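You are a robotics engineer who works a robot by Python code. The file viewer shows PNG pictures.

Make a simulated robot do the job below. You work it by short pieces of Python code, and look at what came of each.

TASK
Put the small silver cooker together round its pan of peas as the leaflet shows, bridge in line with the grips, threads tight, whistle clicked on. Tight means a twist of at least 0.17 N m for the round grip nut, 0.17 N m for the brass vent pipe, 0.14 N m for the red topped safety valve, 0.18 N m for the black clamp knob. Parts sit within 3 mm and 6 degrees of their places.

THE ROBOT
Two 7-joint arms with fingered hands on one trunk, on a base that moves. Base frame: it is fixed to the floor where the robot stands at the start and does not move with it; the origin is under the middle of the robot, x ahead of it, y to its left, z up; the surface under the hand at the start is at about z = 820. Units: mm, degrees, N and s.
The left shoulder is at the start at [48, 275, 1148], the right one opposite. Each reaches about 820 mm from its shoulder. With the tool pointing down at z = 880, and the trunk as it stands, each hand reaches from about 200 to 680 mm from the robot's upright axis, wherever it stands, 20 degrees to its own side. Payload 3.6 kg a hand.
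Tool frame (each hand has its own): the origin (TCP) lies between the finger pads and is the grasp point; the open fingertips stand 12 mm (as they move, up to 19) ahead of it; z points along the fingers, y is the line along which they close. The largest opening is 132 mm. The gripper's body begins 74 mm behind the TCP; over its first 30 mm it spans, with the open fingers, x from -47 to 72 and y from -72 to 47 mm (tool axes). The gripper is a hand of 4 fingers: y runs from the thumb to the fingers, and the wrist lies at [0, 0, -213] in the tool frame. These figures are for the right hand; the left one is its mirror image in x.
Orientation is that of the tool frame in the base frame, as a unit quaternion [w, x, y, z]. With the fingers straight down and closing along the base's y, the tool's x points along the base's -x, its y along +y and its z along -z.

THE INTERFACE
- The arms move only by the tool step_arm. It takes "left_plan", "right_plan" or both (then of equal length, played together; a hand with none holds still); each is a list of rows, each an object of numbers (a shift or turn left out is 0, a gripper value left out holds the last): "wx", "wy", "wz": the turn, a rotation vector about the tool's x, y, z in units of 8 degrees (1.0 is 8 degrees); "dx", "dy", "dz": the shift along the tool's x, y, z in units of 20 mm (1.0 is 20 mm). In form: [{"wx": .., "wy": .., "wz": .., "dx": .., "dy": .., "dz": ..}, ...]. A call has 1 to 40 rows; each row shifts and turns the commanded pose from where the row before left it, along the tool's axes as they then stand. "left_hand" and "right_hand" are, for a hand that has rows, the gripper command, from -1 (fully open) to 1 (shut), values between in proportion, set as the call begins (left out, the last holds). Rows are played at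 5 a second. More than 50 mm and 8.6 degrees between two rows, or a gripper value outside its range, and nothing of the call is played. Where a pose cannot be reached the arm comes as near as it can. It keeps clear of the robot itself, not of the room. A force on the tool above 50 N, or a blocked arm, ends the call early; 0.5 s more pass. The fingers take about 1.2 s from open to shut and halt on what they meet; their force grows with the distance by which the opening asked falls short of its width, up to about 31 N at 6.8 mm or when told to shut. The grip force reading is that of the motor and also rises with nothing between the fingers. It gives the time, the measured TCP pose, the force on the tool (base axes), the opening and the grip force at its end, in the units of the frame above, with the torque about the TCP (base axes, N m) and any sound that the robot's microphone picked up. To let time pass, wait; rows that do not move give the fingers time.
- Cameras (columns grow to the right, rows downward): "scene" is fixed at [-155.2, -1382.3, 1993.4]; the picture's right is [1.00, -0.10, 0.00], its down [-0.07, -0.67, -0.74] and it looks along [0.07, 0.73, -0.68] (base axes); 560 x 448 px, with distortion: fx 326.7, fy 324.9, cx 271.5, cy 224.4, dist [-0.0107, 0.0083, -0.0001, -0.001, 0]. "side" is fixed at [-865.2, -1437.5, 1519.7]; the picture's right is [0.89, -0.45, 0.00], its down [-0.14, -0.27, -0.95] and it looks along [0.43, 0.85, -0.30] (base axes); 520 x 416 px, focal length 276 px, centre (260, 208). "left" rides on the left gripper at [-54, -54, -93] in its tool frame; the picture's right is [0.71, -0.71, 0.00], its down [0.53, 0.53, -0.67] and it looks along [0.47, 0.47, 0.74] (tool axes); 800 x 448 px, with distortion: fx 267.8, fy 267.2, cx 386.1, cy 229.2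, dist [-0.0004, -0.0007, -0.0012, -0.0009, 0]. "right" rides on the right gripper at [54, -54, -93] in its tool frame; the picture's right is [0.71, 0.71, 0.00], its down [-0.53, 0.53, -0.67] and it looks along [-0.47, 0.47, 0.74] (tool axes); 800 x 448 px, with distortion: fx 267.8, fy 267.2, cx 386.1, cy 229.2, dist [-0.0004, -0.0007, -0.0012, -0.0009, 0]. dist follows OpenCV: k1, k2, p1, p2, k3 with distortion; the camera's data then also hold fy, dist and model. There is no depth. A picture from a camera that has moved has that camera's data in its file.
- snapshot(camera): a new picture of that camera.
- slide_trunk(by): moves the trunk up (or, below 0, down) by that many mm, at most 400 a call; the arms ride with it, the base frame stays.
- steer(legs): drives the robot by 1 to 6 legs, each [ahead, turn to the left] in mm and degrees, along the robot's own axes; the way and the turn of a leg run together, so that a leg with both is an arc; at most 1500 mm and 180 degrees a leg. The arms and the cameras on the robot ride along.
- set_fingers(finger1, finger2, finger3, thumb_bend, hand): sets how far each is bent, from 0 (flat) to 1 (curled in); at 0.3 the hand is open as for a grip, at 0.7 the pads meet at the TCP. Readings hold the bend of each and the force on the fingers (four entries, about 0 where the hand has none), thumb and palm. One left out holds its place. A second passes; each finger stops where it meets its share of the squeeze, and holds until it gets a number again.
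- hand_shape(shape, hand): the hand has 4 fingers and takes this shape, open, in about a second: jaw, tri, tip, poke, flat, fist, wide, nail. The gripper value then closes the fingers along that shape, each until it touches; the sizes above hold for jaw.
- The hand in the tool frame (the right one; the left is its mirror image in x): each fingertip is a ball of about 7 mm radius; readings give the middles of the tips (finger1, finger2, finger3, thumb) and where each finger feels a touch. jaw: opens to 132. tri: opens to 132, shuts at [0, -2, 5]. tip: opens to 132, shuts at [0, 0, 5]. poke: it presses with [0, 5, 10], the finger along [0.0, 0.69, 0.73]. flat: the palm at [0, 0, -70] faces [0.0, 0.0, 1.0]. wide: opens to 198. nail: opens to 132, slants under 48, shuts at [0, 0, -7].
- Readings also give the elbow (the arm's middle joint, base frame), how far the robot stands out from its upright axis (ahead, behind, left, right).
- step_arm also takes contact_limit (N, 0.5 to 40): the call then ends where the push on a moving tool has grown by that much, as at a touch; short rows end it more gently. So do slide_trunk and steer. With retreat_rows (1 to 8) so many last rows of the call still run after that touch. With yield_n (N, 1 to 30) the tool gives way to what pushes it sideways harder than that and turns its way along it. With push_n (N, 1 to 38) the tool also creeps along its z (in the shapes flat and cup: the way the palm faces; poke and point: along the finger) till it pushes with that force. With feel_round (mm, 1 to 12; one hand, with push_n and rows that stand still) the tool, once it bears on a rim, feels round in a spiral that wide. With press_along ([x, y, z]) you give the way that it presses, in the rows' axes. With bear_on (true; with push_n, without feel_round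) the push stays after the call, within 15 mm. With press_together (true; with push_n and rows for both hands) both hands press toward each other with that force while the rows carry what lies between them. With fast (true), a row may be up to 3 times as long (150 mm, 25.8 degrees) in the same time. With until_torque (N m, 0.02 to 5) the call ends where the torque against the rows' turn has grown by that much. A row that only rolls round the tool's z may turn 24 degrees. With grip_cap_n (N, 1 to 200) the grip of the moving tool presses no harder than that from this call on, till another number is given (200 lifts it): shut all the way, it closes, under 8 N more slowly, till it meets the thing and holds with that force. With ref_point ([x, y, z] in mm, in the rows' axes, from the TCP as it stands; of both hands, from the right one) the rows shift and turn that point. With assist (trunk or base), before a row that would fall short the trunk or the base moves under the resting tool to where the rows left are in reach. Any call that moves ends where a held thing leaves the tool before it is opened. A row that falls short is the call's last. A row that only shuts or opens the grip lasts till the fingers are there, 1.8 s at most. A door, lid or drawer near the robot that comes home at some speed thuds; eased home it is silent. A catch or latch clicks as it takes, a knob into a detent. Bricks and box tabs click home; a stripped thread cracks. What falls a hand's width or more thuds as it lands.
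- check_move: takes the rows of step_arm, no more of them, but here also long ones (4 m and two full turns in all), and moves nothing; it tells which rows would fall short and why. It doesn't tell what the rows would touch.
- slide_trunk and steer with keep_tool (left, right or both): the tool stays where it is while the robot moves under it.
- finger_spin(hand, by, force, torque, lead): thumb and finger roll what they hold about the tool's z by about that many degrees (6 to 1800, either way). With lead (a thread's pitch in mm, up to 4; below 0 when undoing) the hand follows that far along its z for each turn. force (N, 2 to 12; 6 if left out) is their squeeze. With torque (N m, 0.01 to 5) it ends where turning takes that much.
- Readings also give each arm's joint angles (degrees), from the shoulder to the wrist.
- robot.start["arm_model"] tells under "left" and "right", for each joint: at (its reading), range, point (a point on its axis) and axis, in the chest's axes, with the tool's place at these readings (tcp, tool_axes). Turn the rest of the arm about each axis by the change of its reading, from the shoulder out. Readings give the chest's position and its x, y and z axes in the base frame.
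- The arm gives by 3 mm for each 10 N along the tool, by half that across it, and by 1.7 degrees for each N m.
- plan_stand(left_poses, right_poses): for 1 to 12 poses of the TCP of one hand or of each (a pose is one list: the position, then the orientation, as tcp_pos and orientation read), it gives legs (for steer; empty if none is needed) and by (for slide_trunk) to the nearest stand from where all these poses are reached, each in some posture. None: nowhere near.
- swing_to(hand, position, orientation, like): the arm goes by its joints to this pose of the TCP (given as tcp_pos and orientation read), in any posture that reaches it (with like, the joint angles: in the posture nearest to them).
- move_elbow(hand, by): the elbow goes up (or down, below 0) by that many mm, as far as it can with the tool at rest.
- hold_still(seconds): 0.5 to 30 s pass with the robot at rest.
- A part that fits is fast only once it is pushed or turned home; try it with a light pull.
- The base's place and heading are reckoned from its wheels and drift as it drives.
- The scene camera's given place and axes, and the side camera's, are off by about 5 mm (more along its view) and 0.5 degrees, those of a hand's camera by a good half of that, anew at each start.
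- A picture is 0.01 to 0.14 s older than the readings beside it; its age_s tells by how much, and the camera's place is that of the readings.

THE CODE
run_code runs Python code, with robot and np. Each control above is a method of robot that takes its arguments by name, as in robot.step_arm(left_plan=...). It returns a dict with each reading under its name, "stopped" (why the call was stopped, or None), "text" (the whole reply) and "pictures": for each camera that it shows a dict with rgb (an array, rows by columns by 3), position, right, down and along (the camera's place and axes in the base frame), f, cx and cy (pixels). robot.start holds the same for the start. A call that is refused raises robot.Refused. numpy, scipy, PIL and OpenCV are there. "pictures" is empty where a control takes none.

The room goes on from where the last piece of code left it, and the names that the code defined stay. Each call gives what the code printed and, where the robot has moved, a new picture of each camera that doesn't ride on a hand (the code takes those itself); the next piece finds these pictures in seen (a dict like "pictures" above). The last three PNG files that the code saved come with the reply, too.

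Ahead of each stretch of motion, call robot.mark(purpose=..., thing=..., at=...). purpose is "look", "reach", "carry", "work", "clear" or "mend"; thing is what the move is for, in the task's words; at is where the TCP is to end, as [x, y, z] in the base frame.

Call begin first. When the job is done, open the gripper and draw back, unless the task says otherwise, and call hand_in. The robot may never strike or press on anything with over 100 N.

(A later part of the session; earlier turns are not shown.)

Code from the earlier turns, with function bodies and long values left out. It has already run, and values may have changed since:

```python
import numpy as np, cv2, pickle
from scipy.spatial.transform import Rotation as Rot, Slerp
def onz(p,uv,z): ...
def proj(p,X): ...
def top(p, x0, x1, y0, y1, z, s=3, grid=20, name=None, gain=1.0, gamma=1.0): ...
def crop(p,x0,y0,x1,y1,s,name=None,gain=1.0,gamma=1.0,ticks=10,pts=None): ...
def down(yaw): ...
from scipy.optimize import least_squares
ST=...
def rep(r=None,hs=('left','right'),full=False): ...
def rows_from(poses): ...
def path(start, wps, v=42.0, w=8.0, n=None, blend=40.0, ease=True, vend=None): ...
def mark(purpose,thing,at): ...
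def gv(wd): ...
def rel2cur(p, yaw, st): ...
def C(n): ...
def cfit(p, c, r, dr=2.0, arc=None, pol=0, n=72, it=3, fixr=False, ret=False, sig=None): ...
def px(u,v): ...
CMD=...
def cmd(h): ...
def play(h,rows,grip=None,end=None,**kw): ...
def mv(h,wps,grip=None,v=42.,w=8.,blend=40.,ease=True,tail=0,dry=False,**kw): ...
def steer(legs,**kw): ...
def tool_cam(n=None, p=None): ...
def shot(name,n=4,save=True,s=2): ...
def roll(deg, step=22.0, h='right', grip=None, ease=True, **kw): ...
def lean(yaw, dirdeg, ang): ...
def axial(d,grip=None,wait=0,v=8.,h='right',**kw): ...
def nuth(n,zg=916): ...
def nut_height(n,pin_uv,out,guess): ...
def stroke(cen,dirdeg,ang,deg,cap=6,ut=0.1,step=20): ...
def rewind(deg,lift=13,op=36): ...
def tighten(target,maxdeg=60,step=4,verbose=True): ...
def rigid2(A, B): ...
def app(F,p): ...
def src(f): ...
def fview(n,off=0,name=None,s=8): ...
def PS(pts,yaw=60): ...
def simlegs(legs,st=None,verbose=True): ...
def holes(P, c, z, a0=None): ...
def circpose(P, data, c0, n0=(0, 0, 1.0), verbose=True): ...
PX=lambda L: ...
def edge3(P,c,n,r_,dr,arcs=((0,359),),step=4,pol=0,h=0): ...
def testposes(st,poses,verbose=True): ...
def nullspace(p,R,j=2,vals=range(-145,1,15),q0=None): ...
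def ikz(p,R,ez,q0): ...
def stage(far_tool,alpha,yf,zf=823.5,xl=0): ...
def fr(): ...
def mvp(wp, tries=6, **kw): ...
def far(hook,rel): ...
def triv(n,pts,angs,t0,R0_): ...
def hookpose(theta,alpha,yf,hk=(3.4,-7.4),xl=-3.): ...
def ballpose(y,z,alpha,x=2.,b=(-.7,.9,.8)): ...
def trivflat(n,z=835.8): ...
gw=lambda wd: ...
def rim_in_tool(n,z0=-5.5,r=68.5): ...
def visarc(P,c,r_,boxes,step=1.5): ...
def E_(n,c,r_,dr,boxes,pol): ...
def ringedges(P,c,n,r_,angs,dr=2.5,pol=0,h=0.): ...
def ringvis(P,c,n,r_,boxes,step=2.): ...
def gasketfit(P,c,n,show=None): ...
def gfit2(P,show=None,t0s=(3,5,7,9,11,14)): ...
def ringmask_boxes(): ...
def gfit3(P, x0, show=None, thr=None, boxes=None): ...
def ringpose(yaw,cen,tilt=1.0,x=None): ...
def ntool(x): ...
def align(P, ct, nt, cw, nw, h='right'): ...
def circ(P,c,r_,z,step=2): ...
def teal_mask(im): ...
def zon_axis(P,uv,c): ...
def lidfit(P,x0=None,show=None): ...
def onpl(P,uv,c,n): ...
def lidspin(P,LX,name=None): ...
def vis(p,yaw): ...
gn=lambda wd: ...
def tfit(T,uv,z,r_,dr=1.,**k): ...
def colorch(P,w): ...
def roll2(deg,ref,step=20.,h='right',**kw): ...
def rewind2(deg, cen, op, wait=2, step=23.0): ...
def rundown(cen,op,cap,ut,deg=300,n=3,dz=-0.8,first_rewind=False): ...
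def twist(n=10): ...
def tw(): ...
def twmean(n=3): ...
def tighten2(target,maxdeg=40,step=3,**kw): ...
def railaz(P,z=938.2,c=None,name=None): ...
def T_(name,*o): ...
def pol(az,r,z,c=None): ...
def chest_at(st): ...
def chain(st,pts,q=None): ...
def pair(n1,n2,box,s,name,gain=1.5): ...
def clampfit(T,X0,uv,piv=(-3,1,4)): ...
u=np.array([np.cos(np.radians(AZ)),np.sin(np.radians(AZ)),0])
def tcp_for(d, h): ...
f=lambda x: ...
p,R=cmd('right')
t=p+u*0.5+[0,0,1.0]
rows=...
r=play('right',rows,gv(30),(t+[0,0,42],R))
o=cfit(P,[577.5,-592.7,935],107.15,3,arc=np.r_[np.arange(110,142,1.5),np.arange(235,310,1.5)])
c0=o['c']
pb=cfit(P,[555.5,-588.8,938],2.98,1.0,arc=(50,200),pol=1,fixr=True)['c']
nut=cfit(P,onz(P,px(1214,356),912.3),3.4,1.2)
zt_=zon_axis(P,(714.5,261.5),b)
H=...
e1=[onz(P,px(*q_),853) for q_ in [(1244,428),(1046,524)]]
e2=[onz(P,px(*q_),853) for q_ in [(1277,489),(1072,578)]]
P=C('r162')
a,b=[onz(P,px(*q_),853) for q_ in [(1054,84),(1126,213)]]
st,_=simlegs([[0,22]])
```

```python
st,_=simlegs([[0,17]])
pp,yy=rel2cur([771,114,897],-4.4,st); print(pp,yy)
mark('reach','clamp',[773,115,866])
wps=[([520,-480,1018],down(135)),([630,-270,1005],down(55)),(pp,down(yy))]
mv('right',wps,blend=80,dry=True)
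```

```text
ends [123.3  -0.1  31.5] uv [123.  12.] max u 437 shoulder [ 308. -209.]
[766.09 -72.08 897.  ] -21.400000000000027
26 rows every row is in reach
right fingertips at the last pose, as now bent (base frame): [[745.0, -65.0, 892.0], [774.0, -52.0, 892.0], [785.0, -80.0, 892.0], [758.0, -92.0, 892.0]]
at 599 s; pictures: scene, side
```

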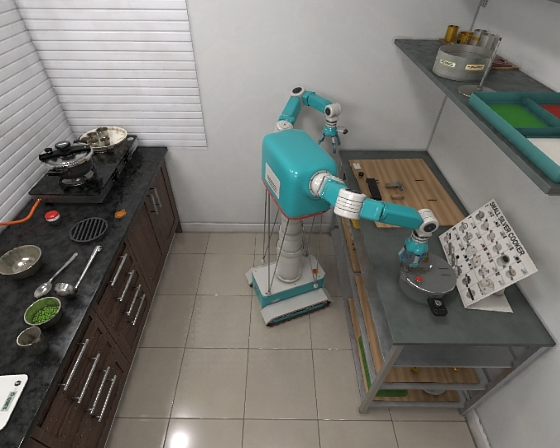

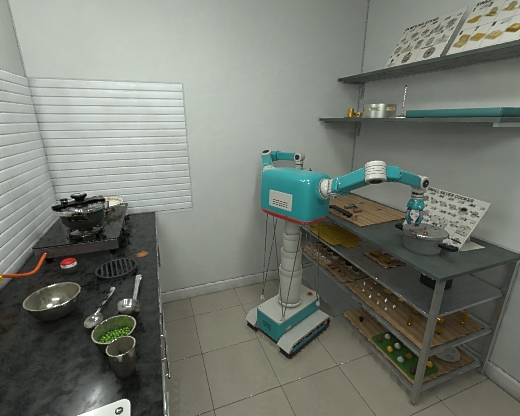

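```python
r=mv('right',wps,blend=80,grip=gv(34)); rep(r,'right')
if not r['stopped']:
    r=steer([[0,17]]); rep(r,'right')
P=shot('r171')
```

```text
-> off target by [-0.19 -2.42 -2.  ] [0.04 0.23 0.08]
stopped: None t 604.4
right p [765.9 -74.5 895. ] yaw -21.3 z [-0.004, 0.001, -1.0] F [0.4, 0.0, -0.1] T [0.01, 0.01, -0.01] w 34.1 g 0.1 jaw ff [0.0, 0.0, 0.0, 0.1, 0.1, 0.1] q [80.9, 37.3, -67.6, 52.6, -94.7, 89.3, 156.6]
   right joints allow a turn about the tool's z of : [10.0, -320.0]
base [119.0, -2.3, 31.1] None
stopped: None t 606.0
right p [769.8 101.7 896.7] yaw -4.7 z [-0.004, 0.002, -1.0] F [0.3, -0.6, -0.5] T [0.0, -0.02, 0.05] w 34.1 g 0.0 jaw ff [0.0, 0.0, 0.0, 0.1, 0.1, 0.0] q [80.8, 37.5, -67.6, 52.9, -94.7, 89.3, 156.6]
at 606 s; pictures: scene, side, r171.png
```

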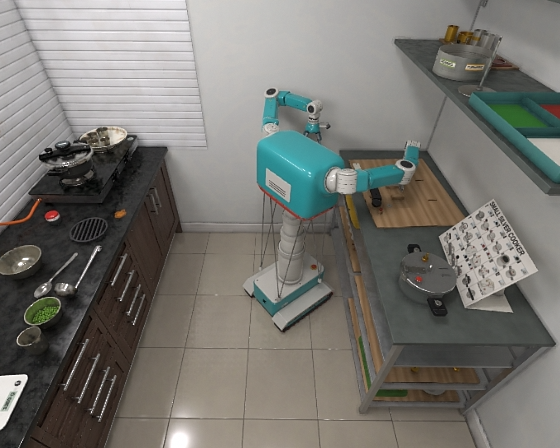

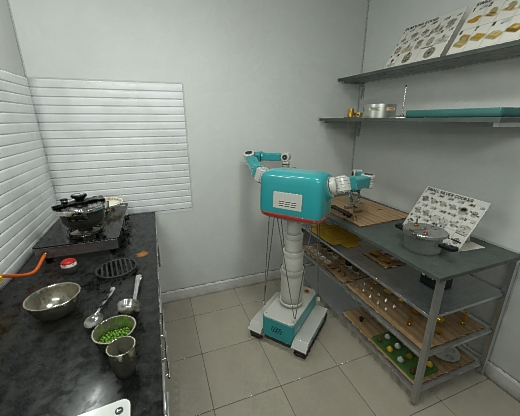

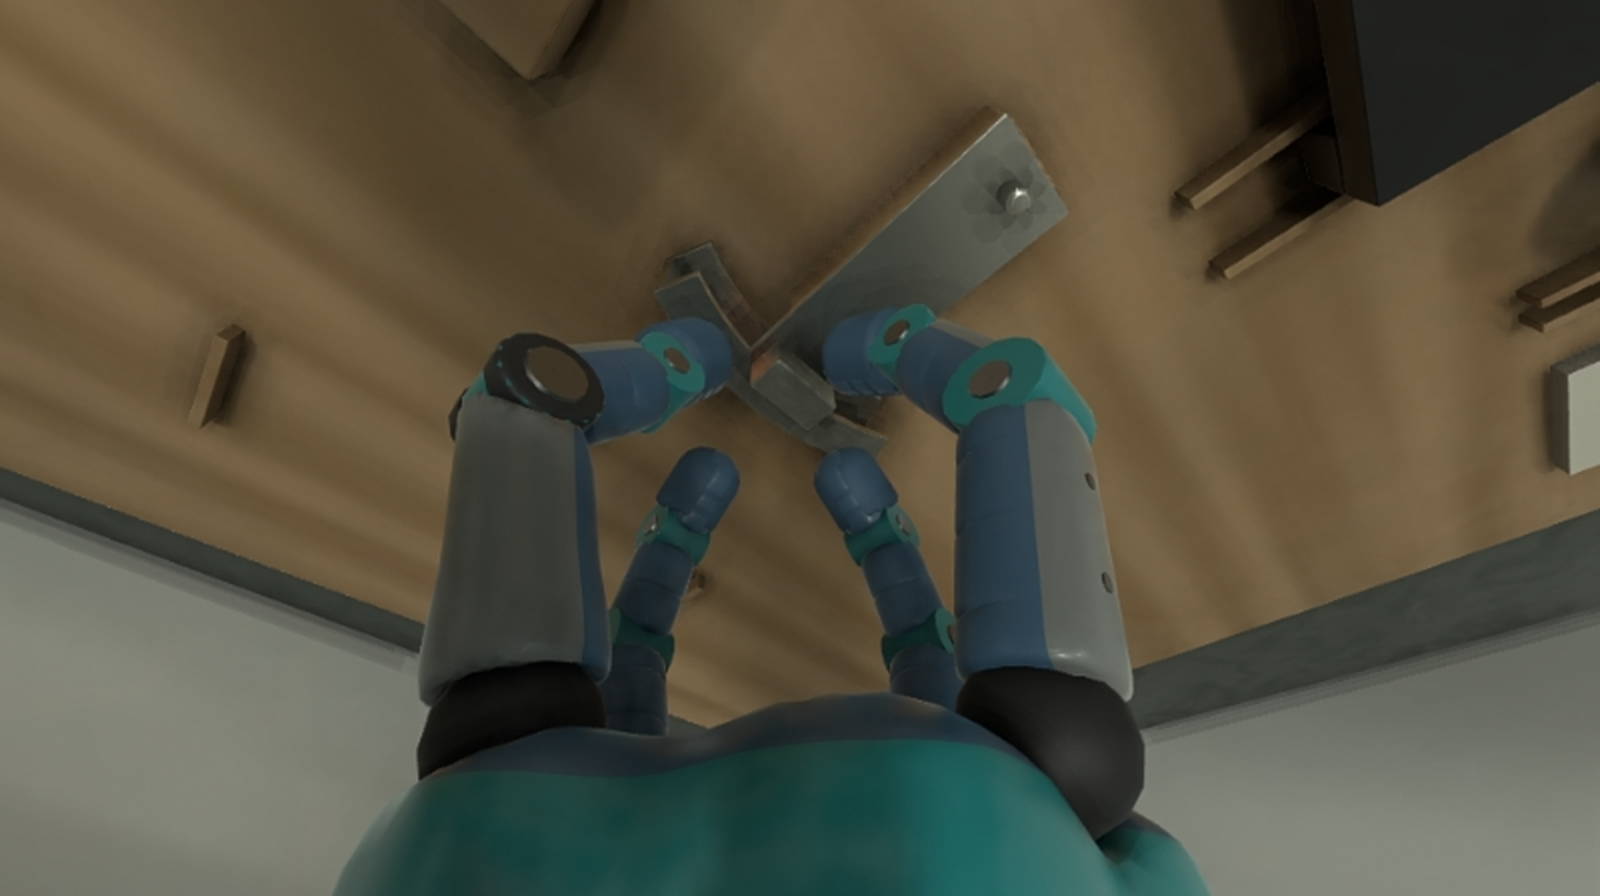

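```python
P=C('r171'); print(P['tp'][0],cmd('right')[0])
crop(P,360,160,450,235,10,name='a.png',gain=1.7)
crop(P,480,45,545,120,10,name='b.png',gain=1.5)
```

```text
[769.24 102.12 896.86] [767.83 101.5  896.42]
at 606 s; pictures: scene, side, a.png, b.png
```

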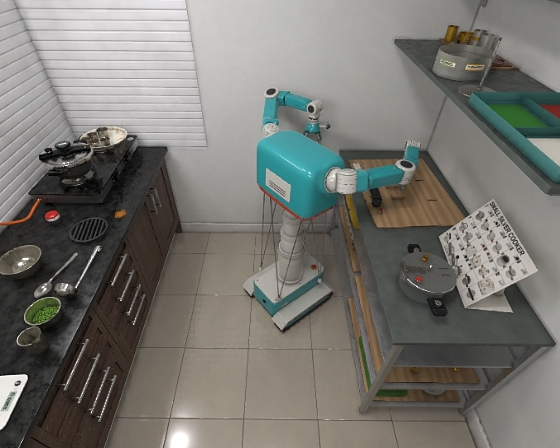

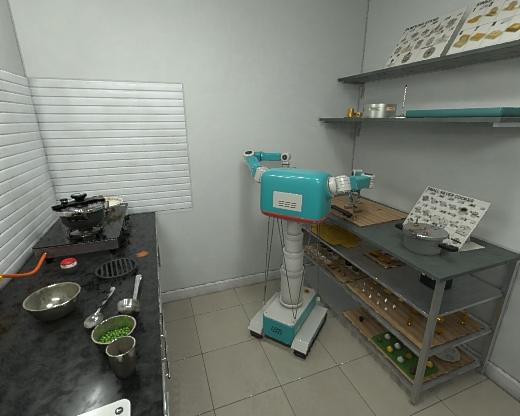

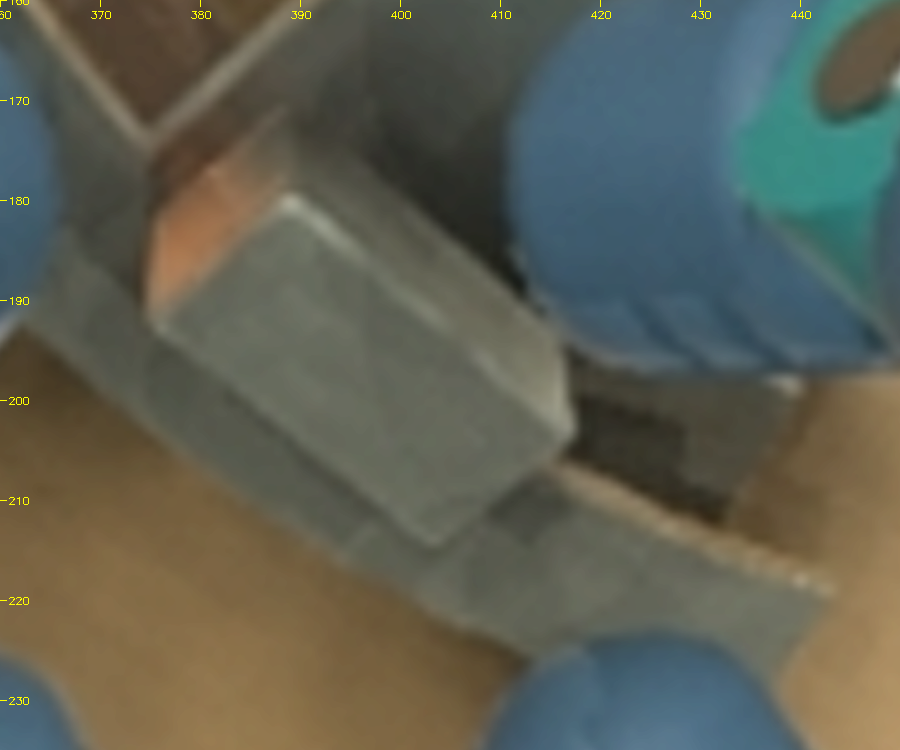

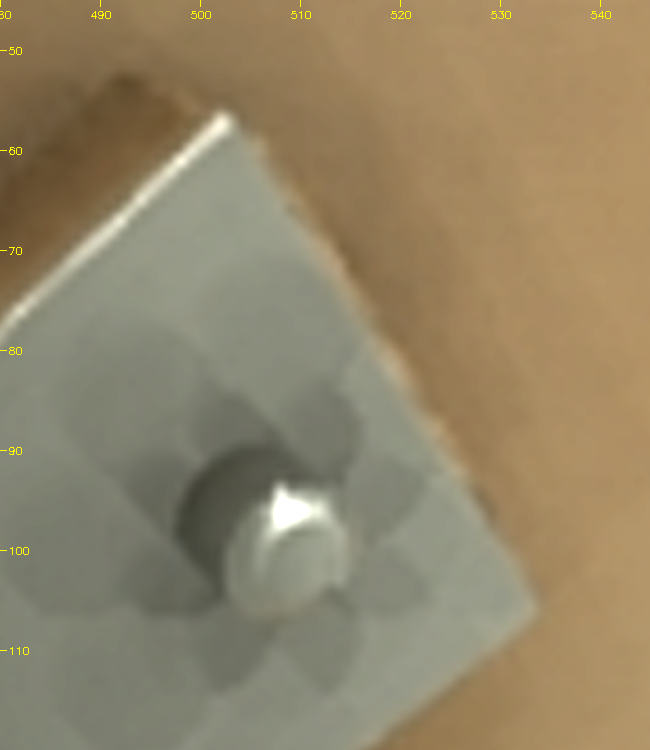

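```python
for dz in (0,1,2):
    K=np.array([onz(P,q_,863.5+dz) for q_ in [(389,180.3),(417.3,203.3),(403.3,214.3),(375.3,192.3)]]); a,b=onz(P,(503,56.8),853+dz),onz(P,(533.8,105.7),853+dz)
    e=(a+b)/2; v=K.mean(0)-e
    print(dz,K.mean(0),[round(np.linalg.norm(K[i]-K[(i+1)%4]),1) for i in range(4)],e,np.linalg.norm(a-b).round(1),np.linalg.norm(v[:2]).round(1),np.degrees(np.arctan2(v[1],v[0])).round(1))
Q=C('r162'); print('ref tab',onz(Q,(387.3,217),863.5),Q['tp'][0])
```

```text
0 [775.05 113.78 863.5 ] [np.float64(23.0), np.float64(11.5), np.float64(23.1), np.float64(11.1)] [694.75 119.28 853.  ] 29.4 80.5 -3.9
1 [774.54 113.29 864.5 ] [np.float64(22.8), np.float64(11.4), np.float64(22.9), np.float64(11.0)] [694.87 118.78 854.  ] 29.2 79.9 -3.9
2 [774.03 112.79 865.5 ] [np.float64(22.6), np.float64(11.3), np.float64(22.8), np.float64(10.9)] [694.98 118.29 855.  ] 28.9 79.2 -4.0
ref tab [765.66   9.86 863.5 ] [764.34   9.25 866.47]
at 606 s; pictures: none, as the robot has not moved
```

```python
off=cmd('right')[0]-P['tp'][0]
t=np.array([775.0,113.8,866.5])+off
r=mv('right',[(t+[0,0,16],down(-4)),(t,down(-4))],v=9,blend=8); rep(r,'right')
P=shot('r172'); print(P['tp'][0],ST['right_touch'] if 'right_touch' in r else None)
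```

```text
-> off target by [0.5  0.72 0.34] [ 0.01  0.23 -0.24]
stopped: None t 607.8
right p [774.1 113.9 866.4] yaw -4.2 z [-0.004, 0.0, -1.0] F [-0.2, 0.6, 1.0] T [0.03, 0.01, -0.01] w 34.3 g 0.1 jaw ff [0.4, 1.1, 0.0, 0.1, 0.0, 0.1] q [79.9, 32.5, -68.6, 44.6, -95.6, 86.3, 152.4]
   right_touch : [[23.3, 0.8, 13.0], [-1.7, 22.0, 13.0], None, None]
   right joints allow a turn about the tool's z of : [20.0, -320.0]
[774.32 113.93 865.72] [[23.3, 0.8, 13.0], [-1.7, 22.0, 13.0], None, None]
at 608 s; pictures: scene, side, r172.png
```

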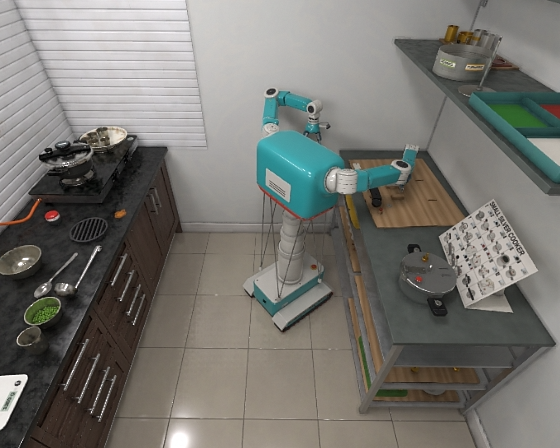

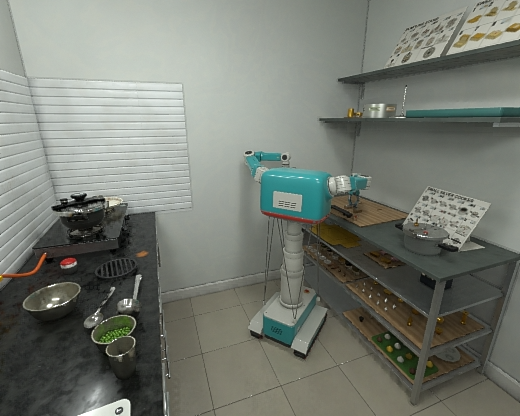

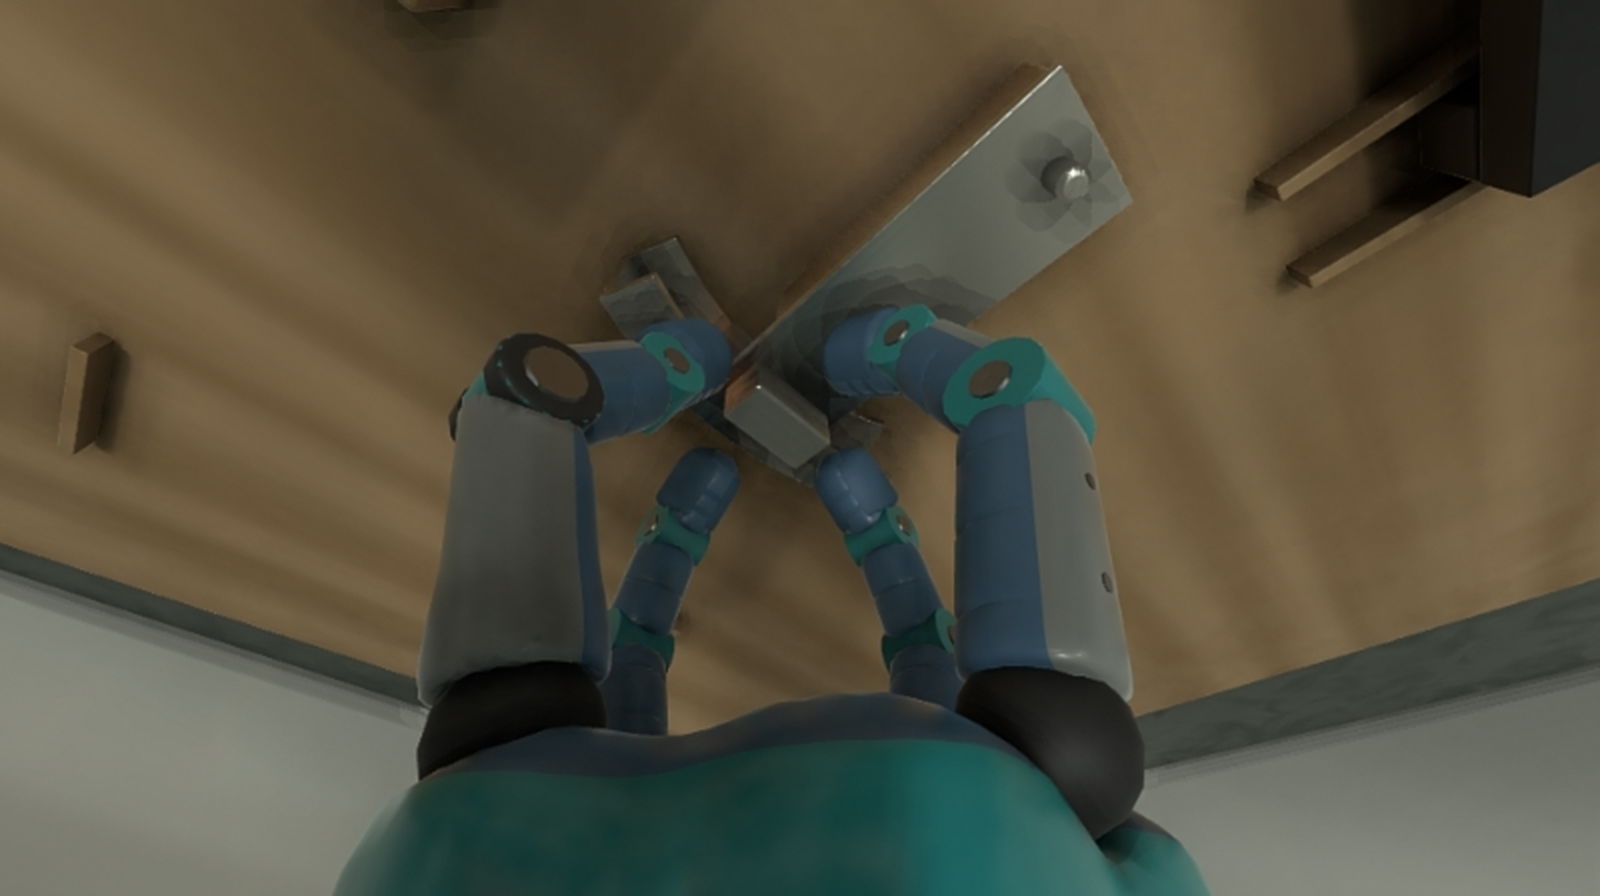

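```python
p,R=cmd('right')
r=play('right',[dict(dz=-0.9/20),dict(dx=0.),dict(dx=0.),dict(dx=0.),dict(dx=0.)],1.0,(p+[0,0,.9],R),grip_cap_n=18); rep(r,'right'); print(ST['right_fingertips'])
P=shot('r173'); print(P['tp'][0])
```

```text
stopped: None t 609.9
right p [773.8 113.5 866.5] yaw -4.4 z [-0.004, -0.002, -1.0] F [-0.3, 0.0, 0.0] T [-0.01, 0.01, 0.03] w 19.4 g 14.7 jaw ff [9.3, 12.4, 10.0, 0.0, 12.4, 0.0] q [79.9, 32.6, -68.6, 45.0, -95.6, 86.4, 152.7]
   left_mean force : [0.06, 0.06, -0.22]
   right_mean force : [-0.09, 0.12, 0.46]
   right_touch : [[3.6, 0.1, 2.5], [-0.1, 12.6, 4.2], [-8.1, -1.2, 3.8], [-0.1, -12.0, 4.5]]
   right joints allow a turn about the tool's z of : [20.0, -320.0]
[[8.2, 0.2, 3.7], [0.1, 16.0, 4.1], [-11.9, 1.0, 3.2], [-0.4, -15.8, 4.0]]
[773.97 113.47 865.84]
at 610 s; pictures: scene, side, r173.png
```

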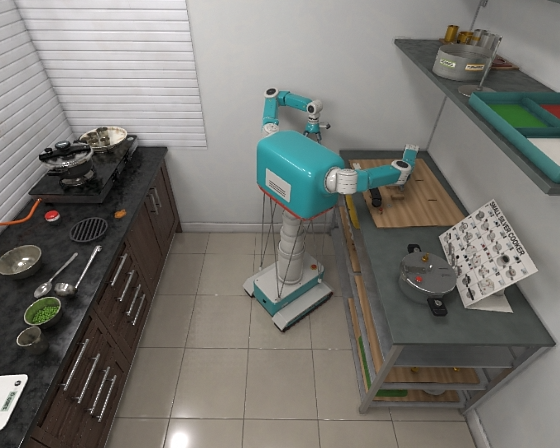

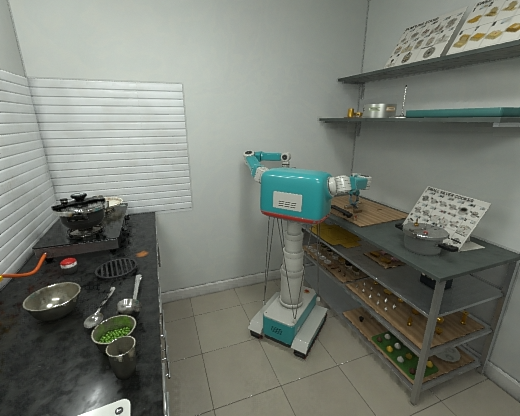

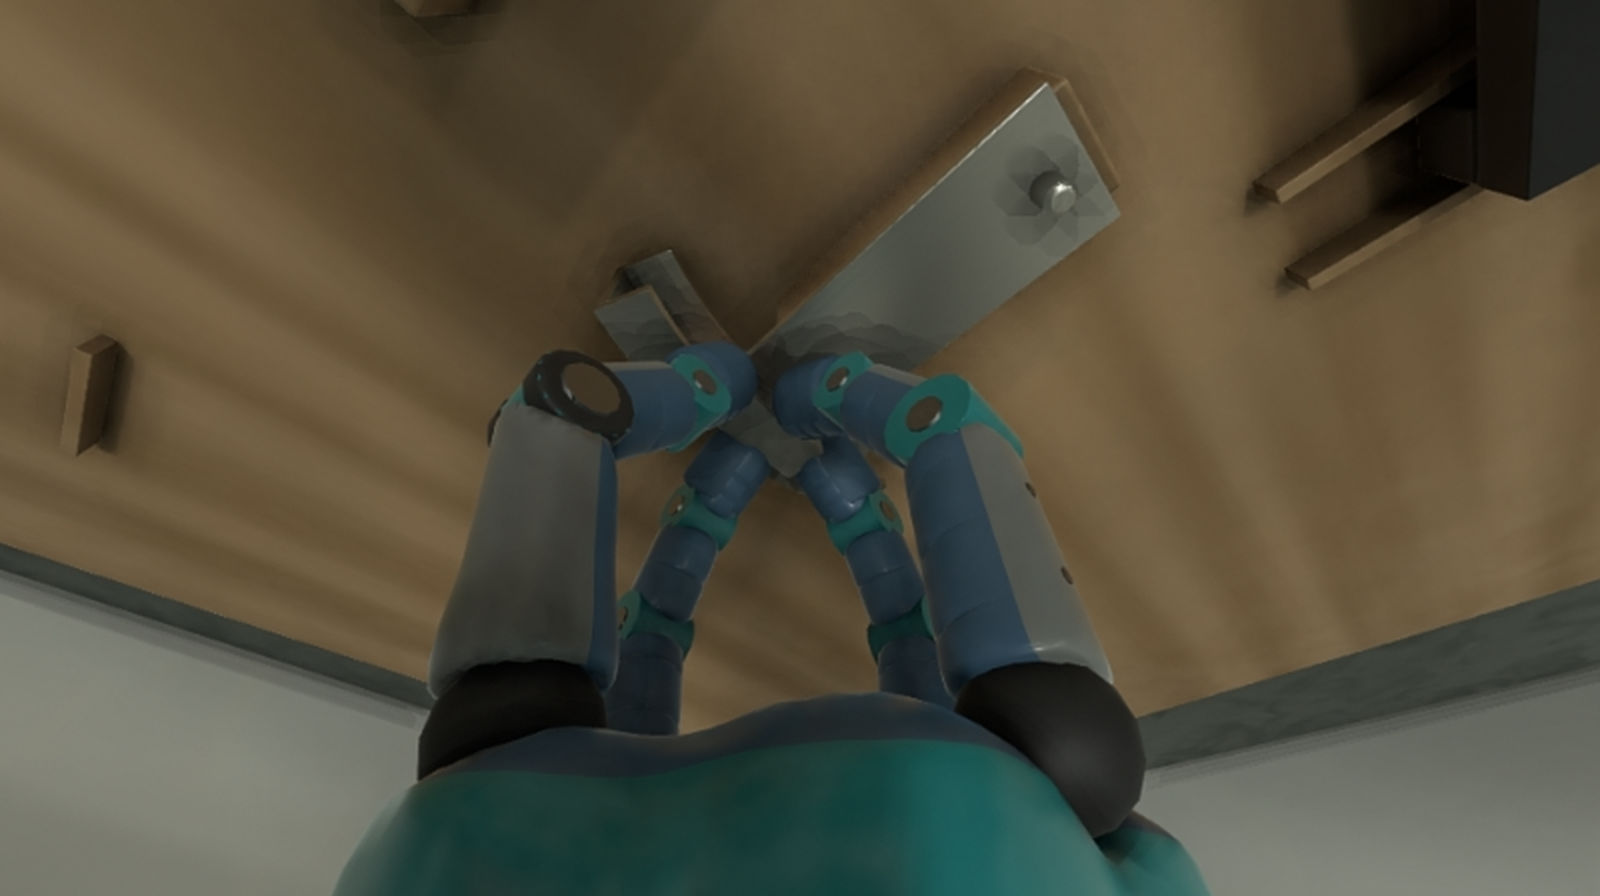

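```python
T0=tool_cam('r173')
LC=np.array([576.8,-592.4,935.])
p,R=cmd('right')
hov=pol(350,108.5,988)
wps=[(p+[0,0,35],R),([755,-150,1000],down(-6)),([705,-470,1012],down(-10)),(hov,down(-10))]
mv('right',wps,blend=[20,80,60],dry=True)
chain(ST['robot x, y, heading'],[([765,0,950],-5),([755,-150,1000],-6),([730,-300,1005],-8),([705,-470,1012],-10),(hov,-10),(pol(350,108.5,950),-10),(pol(350,90,950),-10),(pol(0,0,990),-10)]);
```

```text
20 rows every row is in reach
right fingertips at the last pose, as now bent (base frame): [[675.0, -610.0, 984.0], [686.0, -595.0, 984.0], [695.0, -613.0, 985.0], [680.0, -627.0, 984.0]]
    [765   0 950] -5 [ 78.  58. -64.  76. -90.  94. 160.] 0.0 0.0
    [ 755 -150 1000] -6 [ 73.  83. -60.  91. -82.  95. 152.] 0.0 0.0
    [ 730 -300 1005] -8 [ 66. 107. -65.  97. -73.  87. 136.] 0.0 0.0
    [ 705 -470 1012] -10 [ 63. 122. -78.  85. -65.  81. 108.] 0.0 0.0
    [ 684. -611.  988.] -10 [ 61. 120. -94.  60. -53.  78.  79.] 0.0 0.0
    [ 684. -611.  950.] -10 [  59.  118. -100.   61.  -49.   71.   78.] 0.0 0.0
    [ 665. -608.  950.] -10 [  59.  122. -100.   68.  -50.   69.   79.] 0.0 0.0
    [ 577. -592.  990.] -10 [ 56. 141. -96.  90. -53.  68.  82.] 0.0 0.0
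at 610 s; pictures: scene, side
```

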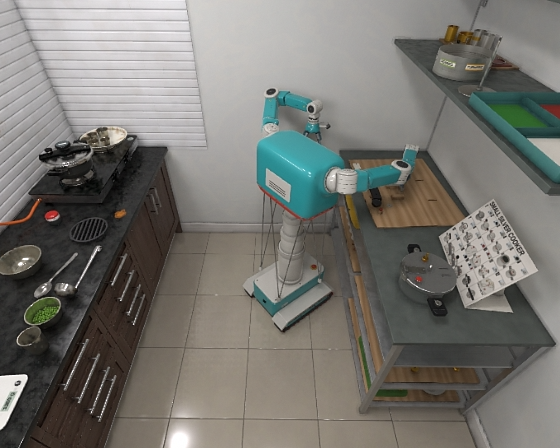

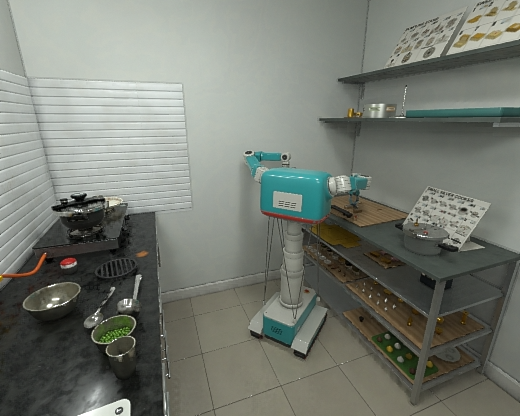

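```python
mark('carry','clamp',pol(350,90,950.5))
ps=path(cmd('right'),[(p+[0,0,16],R)],v=9,ease=False)[:-1]
ps=ps+path((p+[0,0,16],R),[(p+[0,0,50],R)]+wps[1:],v=40,blend=[20,80,60])
r=play('right',rows_from(ps),None,ps[-1]); rep(r,'right')
P=shot('r174')
```

```text
stopped: stopped in row 6 (right hand): the held thing left the tool; the commanded pose is now the measured one t 611.5
right p [773.4  78.6 925.4] yaw -4.4 z [-0.002, -0.002, -1.0] F [0.5, -0.2, 0.3] T [0.0, 0.02, -0.01] w 7.0 g 0.0 jaw ff [0.0, 0.0, 0.0, 0.0, 0.1, 0.1] q [81.9, 42.6, -66.7, 58.1, -93.1, 92.0, 156.8]
   right joints allow a turn about the tool's z of : [10.0, -320.0]
   stopped in row 6 (right hand) : the held thing left the tool; the commanded pose is now the measured one
at 612 s; pictures: scene, side, r174.png
```

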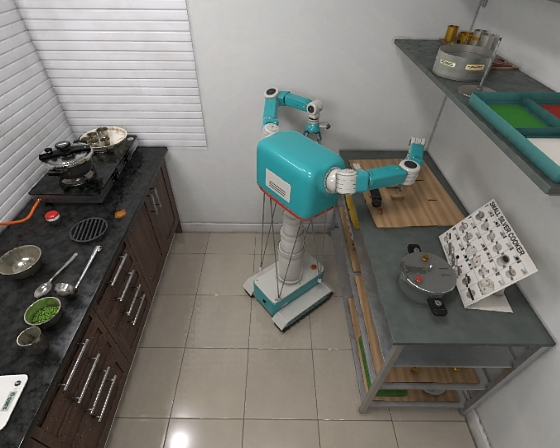

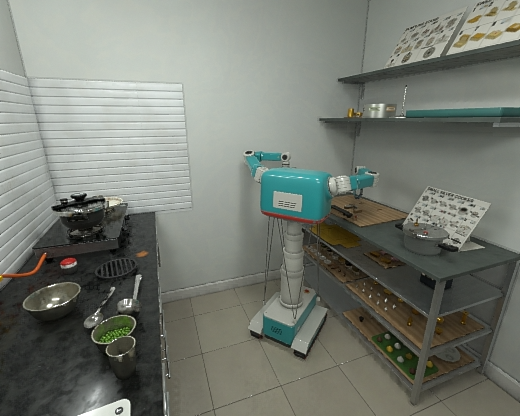

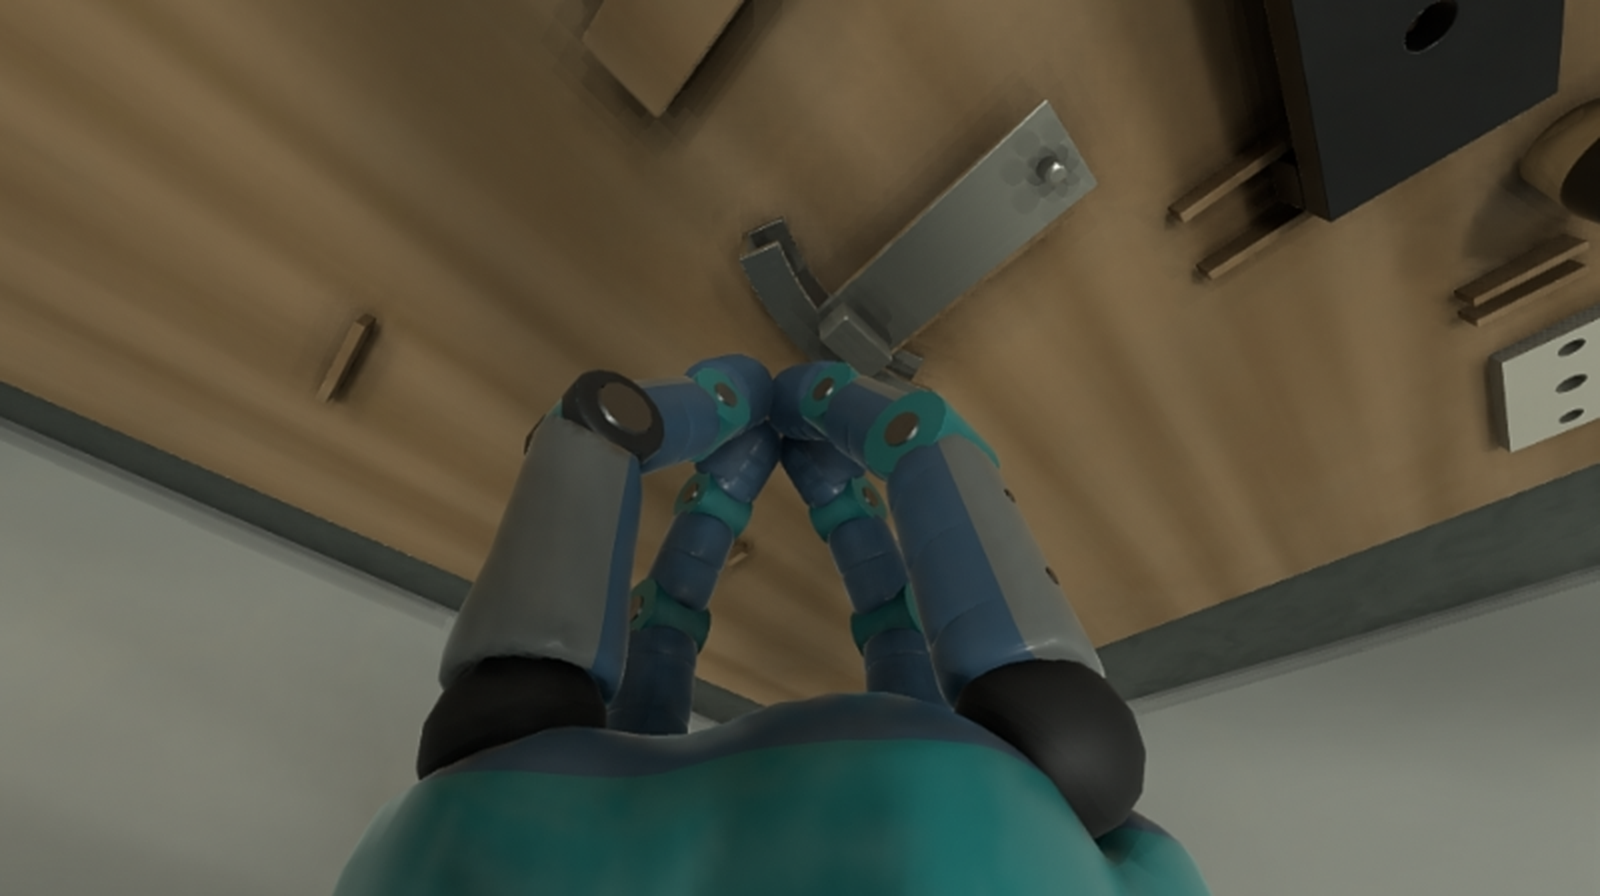

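```python
P=C('r174'); print(P['tp'][0],cmd('right')[0])
crop(P,400,140,470,195,12,name='a.png',gain=1.7)
crop(P,500,40,560,110,12,name='b.png',gain=1.5)
```

```text
[772.66  78.68 925.92] [772.5   80.42 926.17]
at 612 s; pictures: scene, side, a.png, b.png
```

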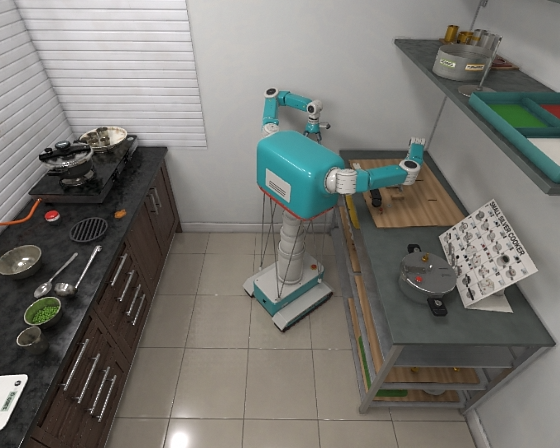

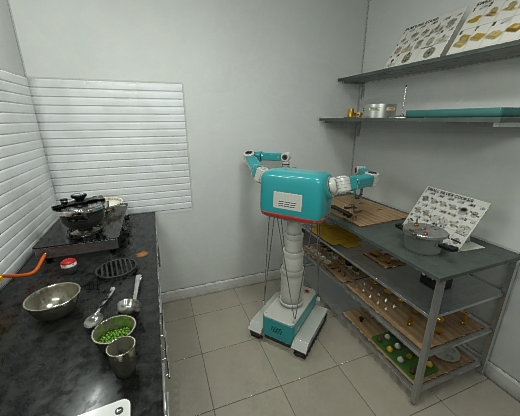

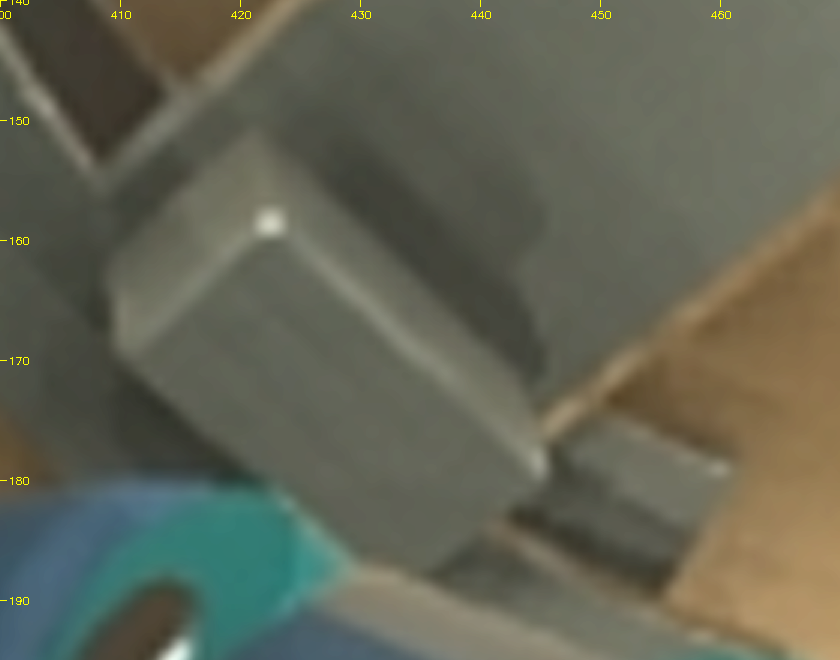

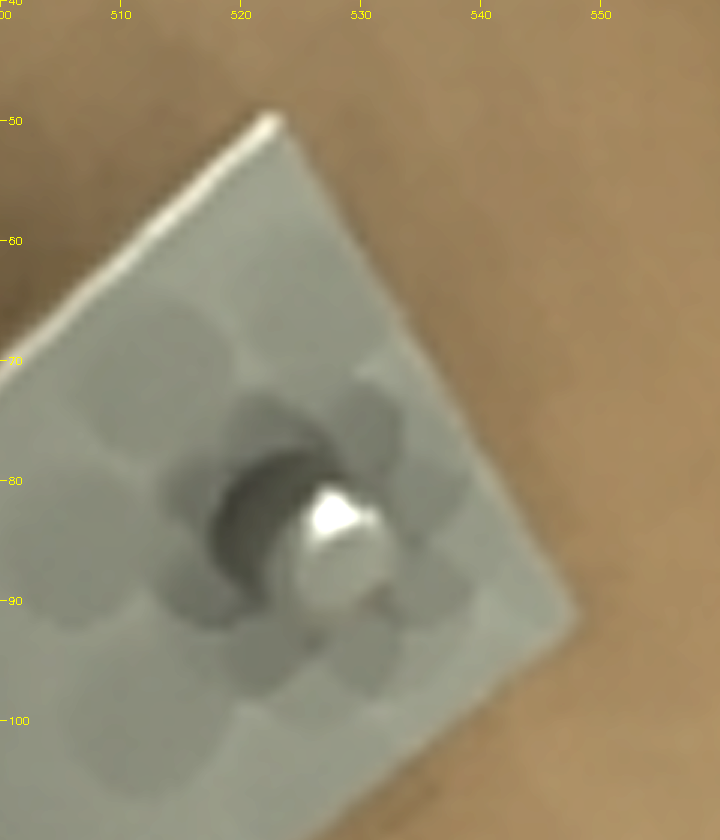

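```python
# clamp model from the first clamp: origin at the arm's end, x toward the jaw
ref=[(521.6,45.8),(558.6,110.0),(529.7,104.4),(296.4,158.3),(323.0,148.4),(334.2,126.4)]
Q=C('r171')
M=np.array([onz(Q,q_,z) for q_,z in [((503,56.8),853),((533.8,105.7),853),((509.3,102),861),((389,180.3),863.5),((417.3,203.3),863.5),((375.3,192.3),863.5),((440,198.5),832.5)]])
print(M)
uv=np.array([(523,49.8),(548.3,91.3),(528.6,87.5),(422.5,158.5),(445.5,179.5),(409.7,169),(460.5,179)])
piv=M[3:6].mean(0)
def tr(x): return (M-piv)@Rot.from_rotvec(np.radians(x[3:])).as_matrix().T+piv+x[:3]
s=least_squares(lambda x:(proj(P,tr(x))-uv).ravel(),np.zeros(6)); print(s.x.round(2),np.abs(s.fun).max())
s=least_squares(lambda x:(proj(P,tr(np.r_[x[0],x[1],0,0,0,x[2]]))-uv).ravel(),np.zeros(3)); print(s.x.round(2),np.abs(s.fun).round(1))
Mn=tr(np.r_[s.x[0],s.x[1],0,0,0,s.x[2]]); tabc=(Mn[4]+Mn[5])/2; print(tabc,(Mn[0]+Mn[1])/2)
```

```text
[[693.74 104.63 853.  ]
 [695.77 133.93 853.  ]
 [703.01 119.02 861.  ]
 [768.86 102.7  863.5 ]
 [770.01 125.63 863.5 ]
 [779.88 101.85 863.5 ]
 [770.9  153.27 832.5 ]]
[-9.14 -5.72 -0.4  -0.13 -0.85  0.74] 0.4493583427245653
[-8.88 -6.01  1.04] [0.6 0.5 0.4 0.  0.  0.2 0.6 0.1 0.5 0.2 0.6 0.7 0.7 0.1]
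[766.   107.76 863.5 ] [685.72 111.84 853.  ]
at 612 s; pictures: none, as the robot has not moved
```

```python
t=np.array([764.2,107.9,865.2])
mark('mend','clamp',t)
CMD['right']=P['tp']
r=mv('right',[(t+[0,0,22],down(-3)),(t+[0,0,5],down(-3))],v=12,blend=10,grip=gv(31)); rep(r,'right')
P=shot('r175',save=False); print(P['tp'][0])
crop(P,330,160,450,260,7,name='a.png',gain=1.6)
```

```text
-> off target by [-1.5  0.9  0.5] [ 0.01  0.23 -0.21]
stopped: None t 613.5
right p [762.7 108.8 870.7] yaw -3.2 z [-0.004, 0.0, -1.0] F [-0.3, 0.3, -0.6] T [-0.02, 0.0, 0.01] w 31.2 g 0.1 jaw ff [0.0, 0.1, 0.0, 0.0, 0.0, 0.1] q [79.3, 35.5, -68.7, 51.6, -95.4, 86.7, 155.3]
   right joints allow a turn about the tool's z of : [10.0, -320.0]
[763.22 108.86 870.46]
at 613 s; pictures: scene, side, a.png
```

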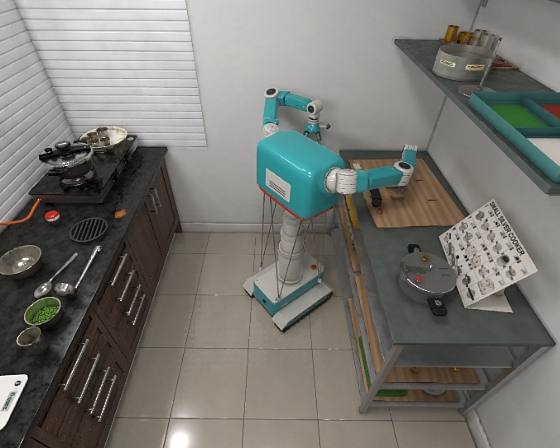

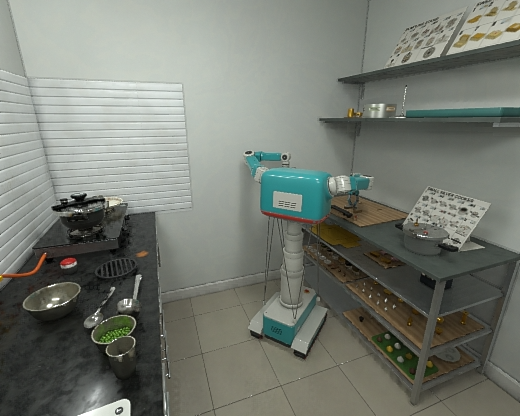

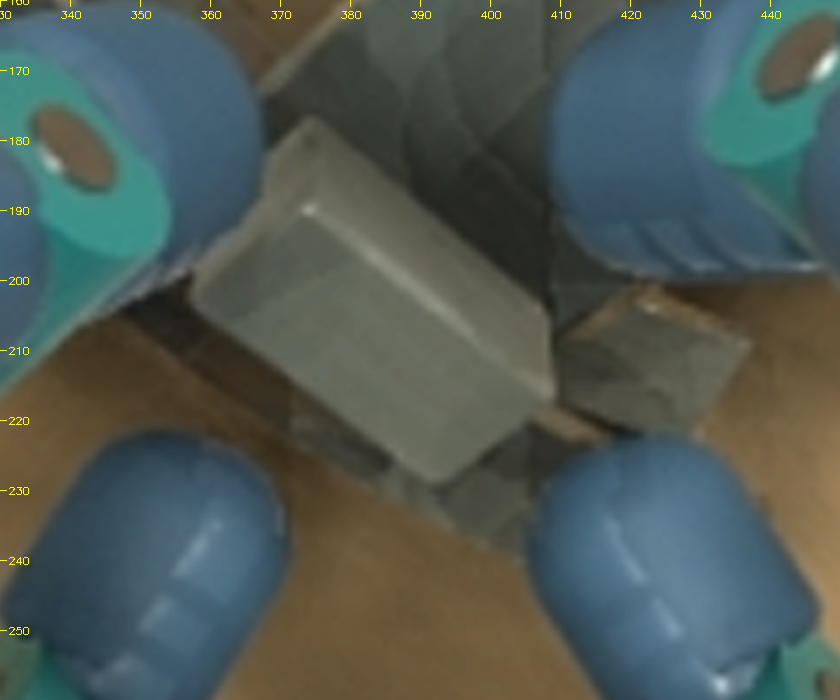

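```python
K=np.array([onz(P,q_,863.5) for q_ in [(374,189.8),(409,216.7),(391.5,228.5),(357.5,202.5)]]); tabc=K.mean(0); print(tabc,[round(np.linalg.norm(K[i]-K[(i+1)%4]),1) for i in range(4)])
off=cmd('right')[0]-P['tp'][0]; print(off)
t=np.array([tabc[0]-1.8,tabc[1],865.1])+off
r=mv('right',[(t+[0,0,2.5],down(-3)),(t,down(-3))],v=3,blend=1,tail=1); rep(r,'right'); print(ST['right_fingertips'])
```

```text
[764.92 107.46 863.5 ] [np.float64(22.8), np.float64(11.4), np.float64(22.9), np.float64(10.6)]
[ 0.98 -0.96 -0.26]
   -> off target by [0.3  3.   0.86] [ 0.    0.11 -0.21]
stopped: None t 614.3
right p [764.4 109.5 865.7] yaw -3.2 z [-0.002, 0.0, -1.0] F [0.3, 0.7, 1.7] T [0.04, -0.01, 0.01] w 31.6 g 0.0 jaw ff [0.6, 0.6, 0.0, 0.0, 1.0, 0.0] q [78.9, 35.3, -68.8, 51.5, -95.6, 86.3, 155.2]
   right_touch : [[20.6, 0.1, 13.5], [-2.8, 20.9, 12.6], None, [-3.0, -24.4, 12.8]]
   right joints allow a turn about the tool's z of : [10.0, -320.0]
[[22.0, -0.3, 4.8], [-0.5, 22.3, 5.0], [-21.9, -0.2, 5.3], [0.4, -22.5, 4.7]]
at 614 s; pictures: scene, side
```

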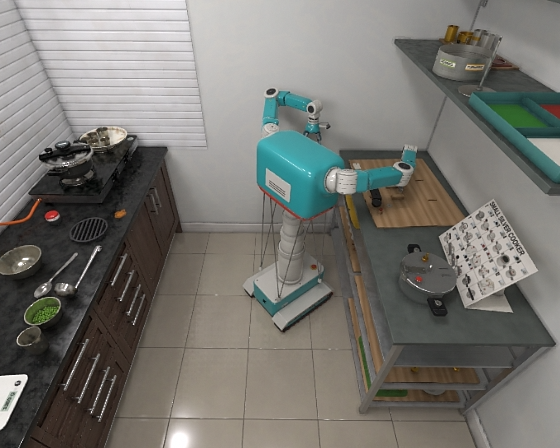

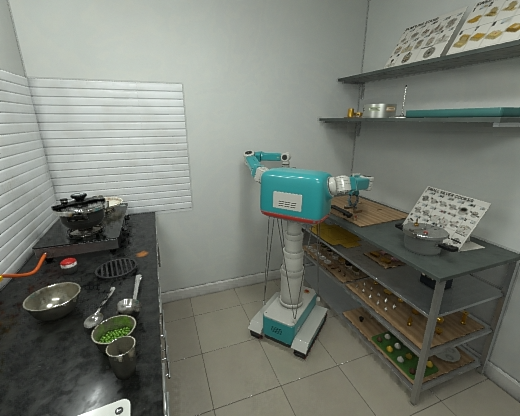

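```python
p,R=cmd('right')
r=play('right',[dict(dx=0.)]*3+[dict(dz=.35/20)]*3+[dict(dx=0.)]*2,1.0,(p-[0,0,1.05],R),grip_cap_n=14); rep(r,'right'); print(ST['right_fingertips'])
P=shot('r176'); print(P['tp'][0])
```

```text
stopped: None t 616.3
right p [764.8 109.5 865.3] yaw -3.3 z [0.0, 0.0, -1.0] F [0.8, -0.8, 5.2] T [-0.03, -0.15, -0.01] w 22.8 g 13.7 jaw ff [14.8, 9.8, 12.7, 0.0, 12.2, 0.0] q [78.9, 35.3, -68.9, 51.5, -95.8, 86.1, 155.4]
   left_mean force : [-0.07, -0.13, -0.36]
   right_mean force : [0.18, -0.91, 5.92]
   right_touch : [[4.9, 0.1, 5.2], [0.4, 11.7, 2.8], [-19.0, 0.0, 11.5], [-0.1, -11.7, 3.9]]
   right joints allow a turn about the tool's z of : [10.0, -320.0]
[[7.6, -0.2, 3.7], [-0.1, 16.0, 2.3], [-20.1, -0.1, 5.7], [-0.6, -16.0, 3.9]]
[765.03 109.36 865.15]
at 616 s; pictures: scene, side, r176.png
```

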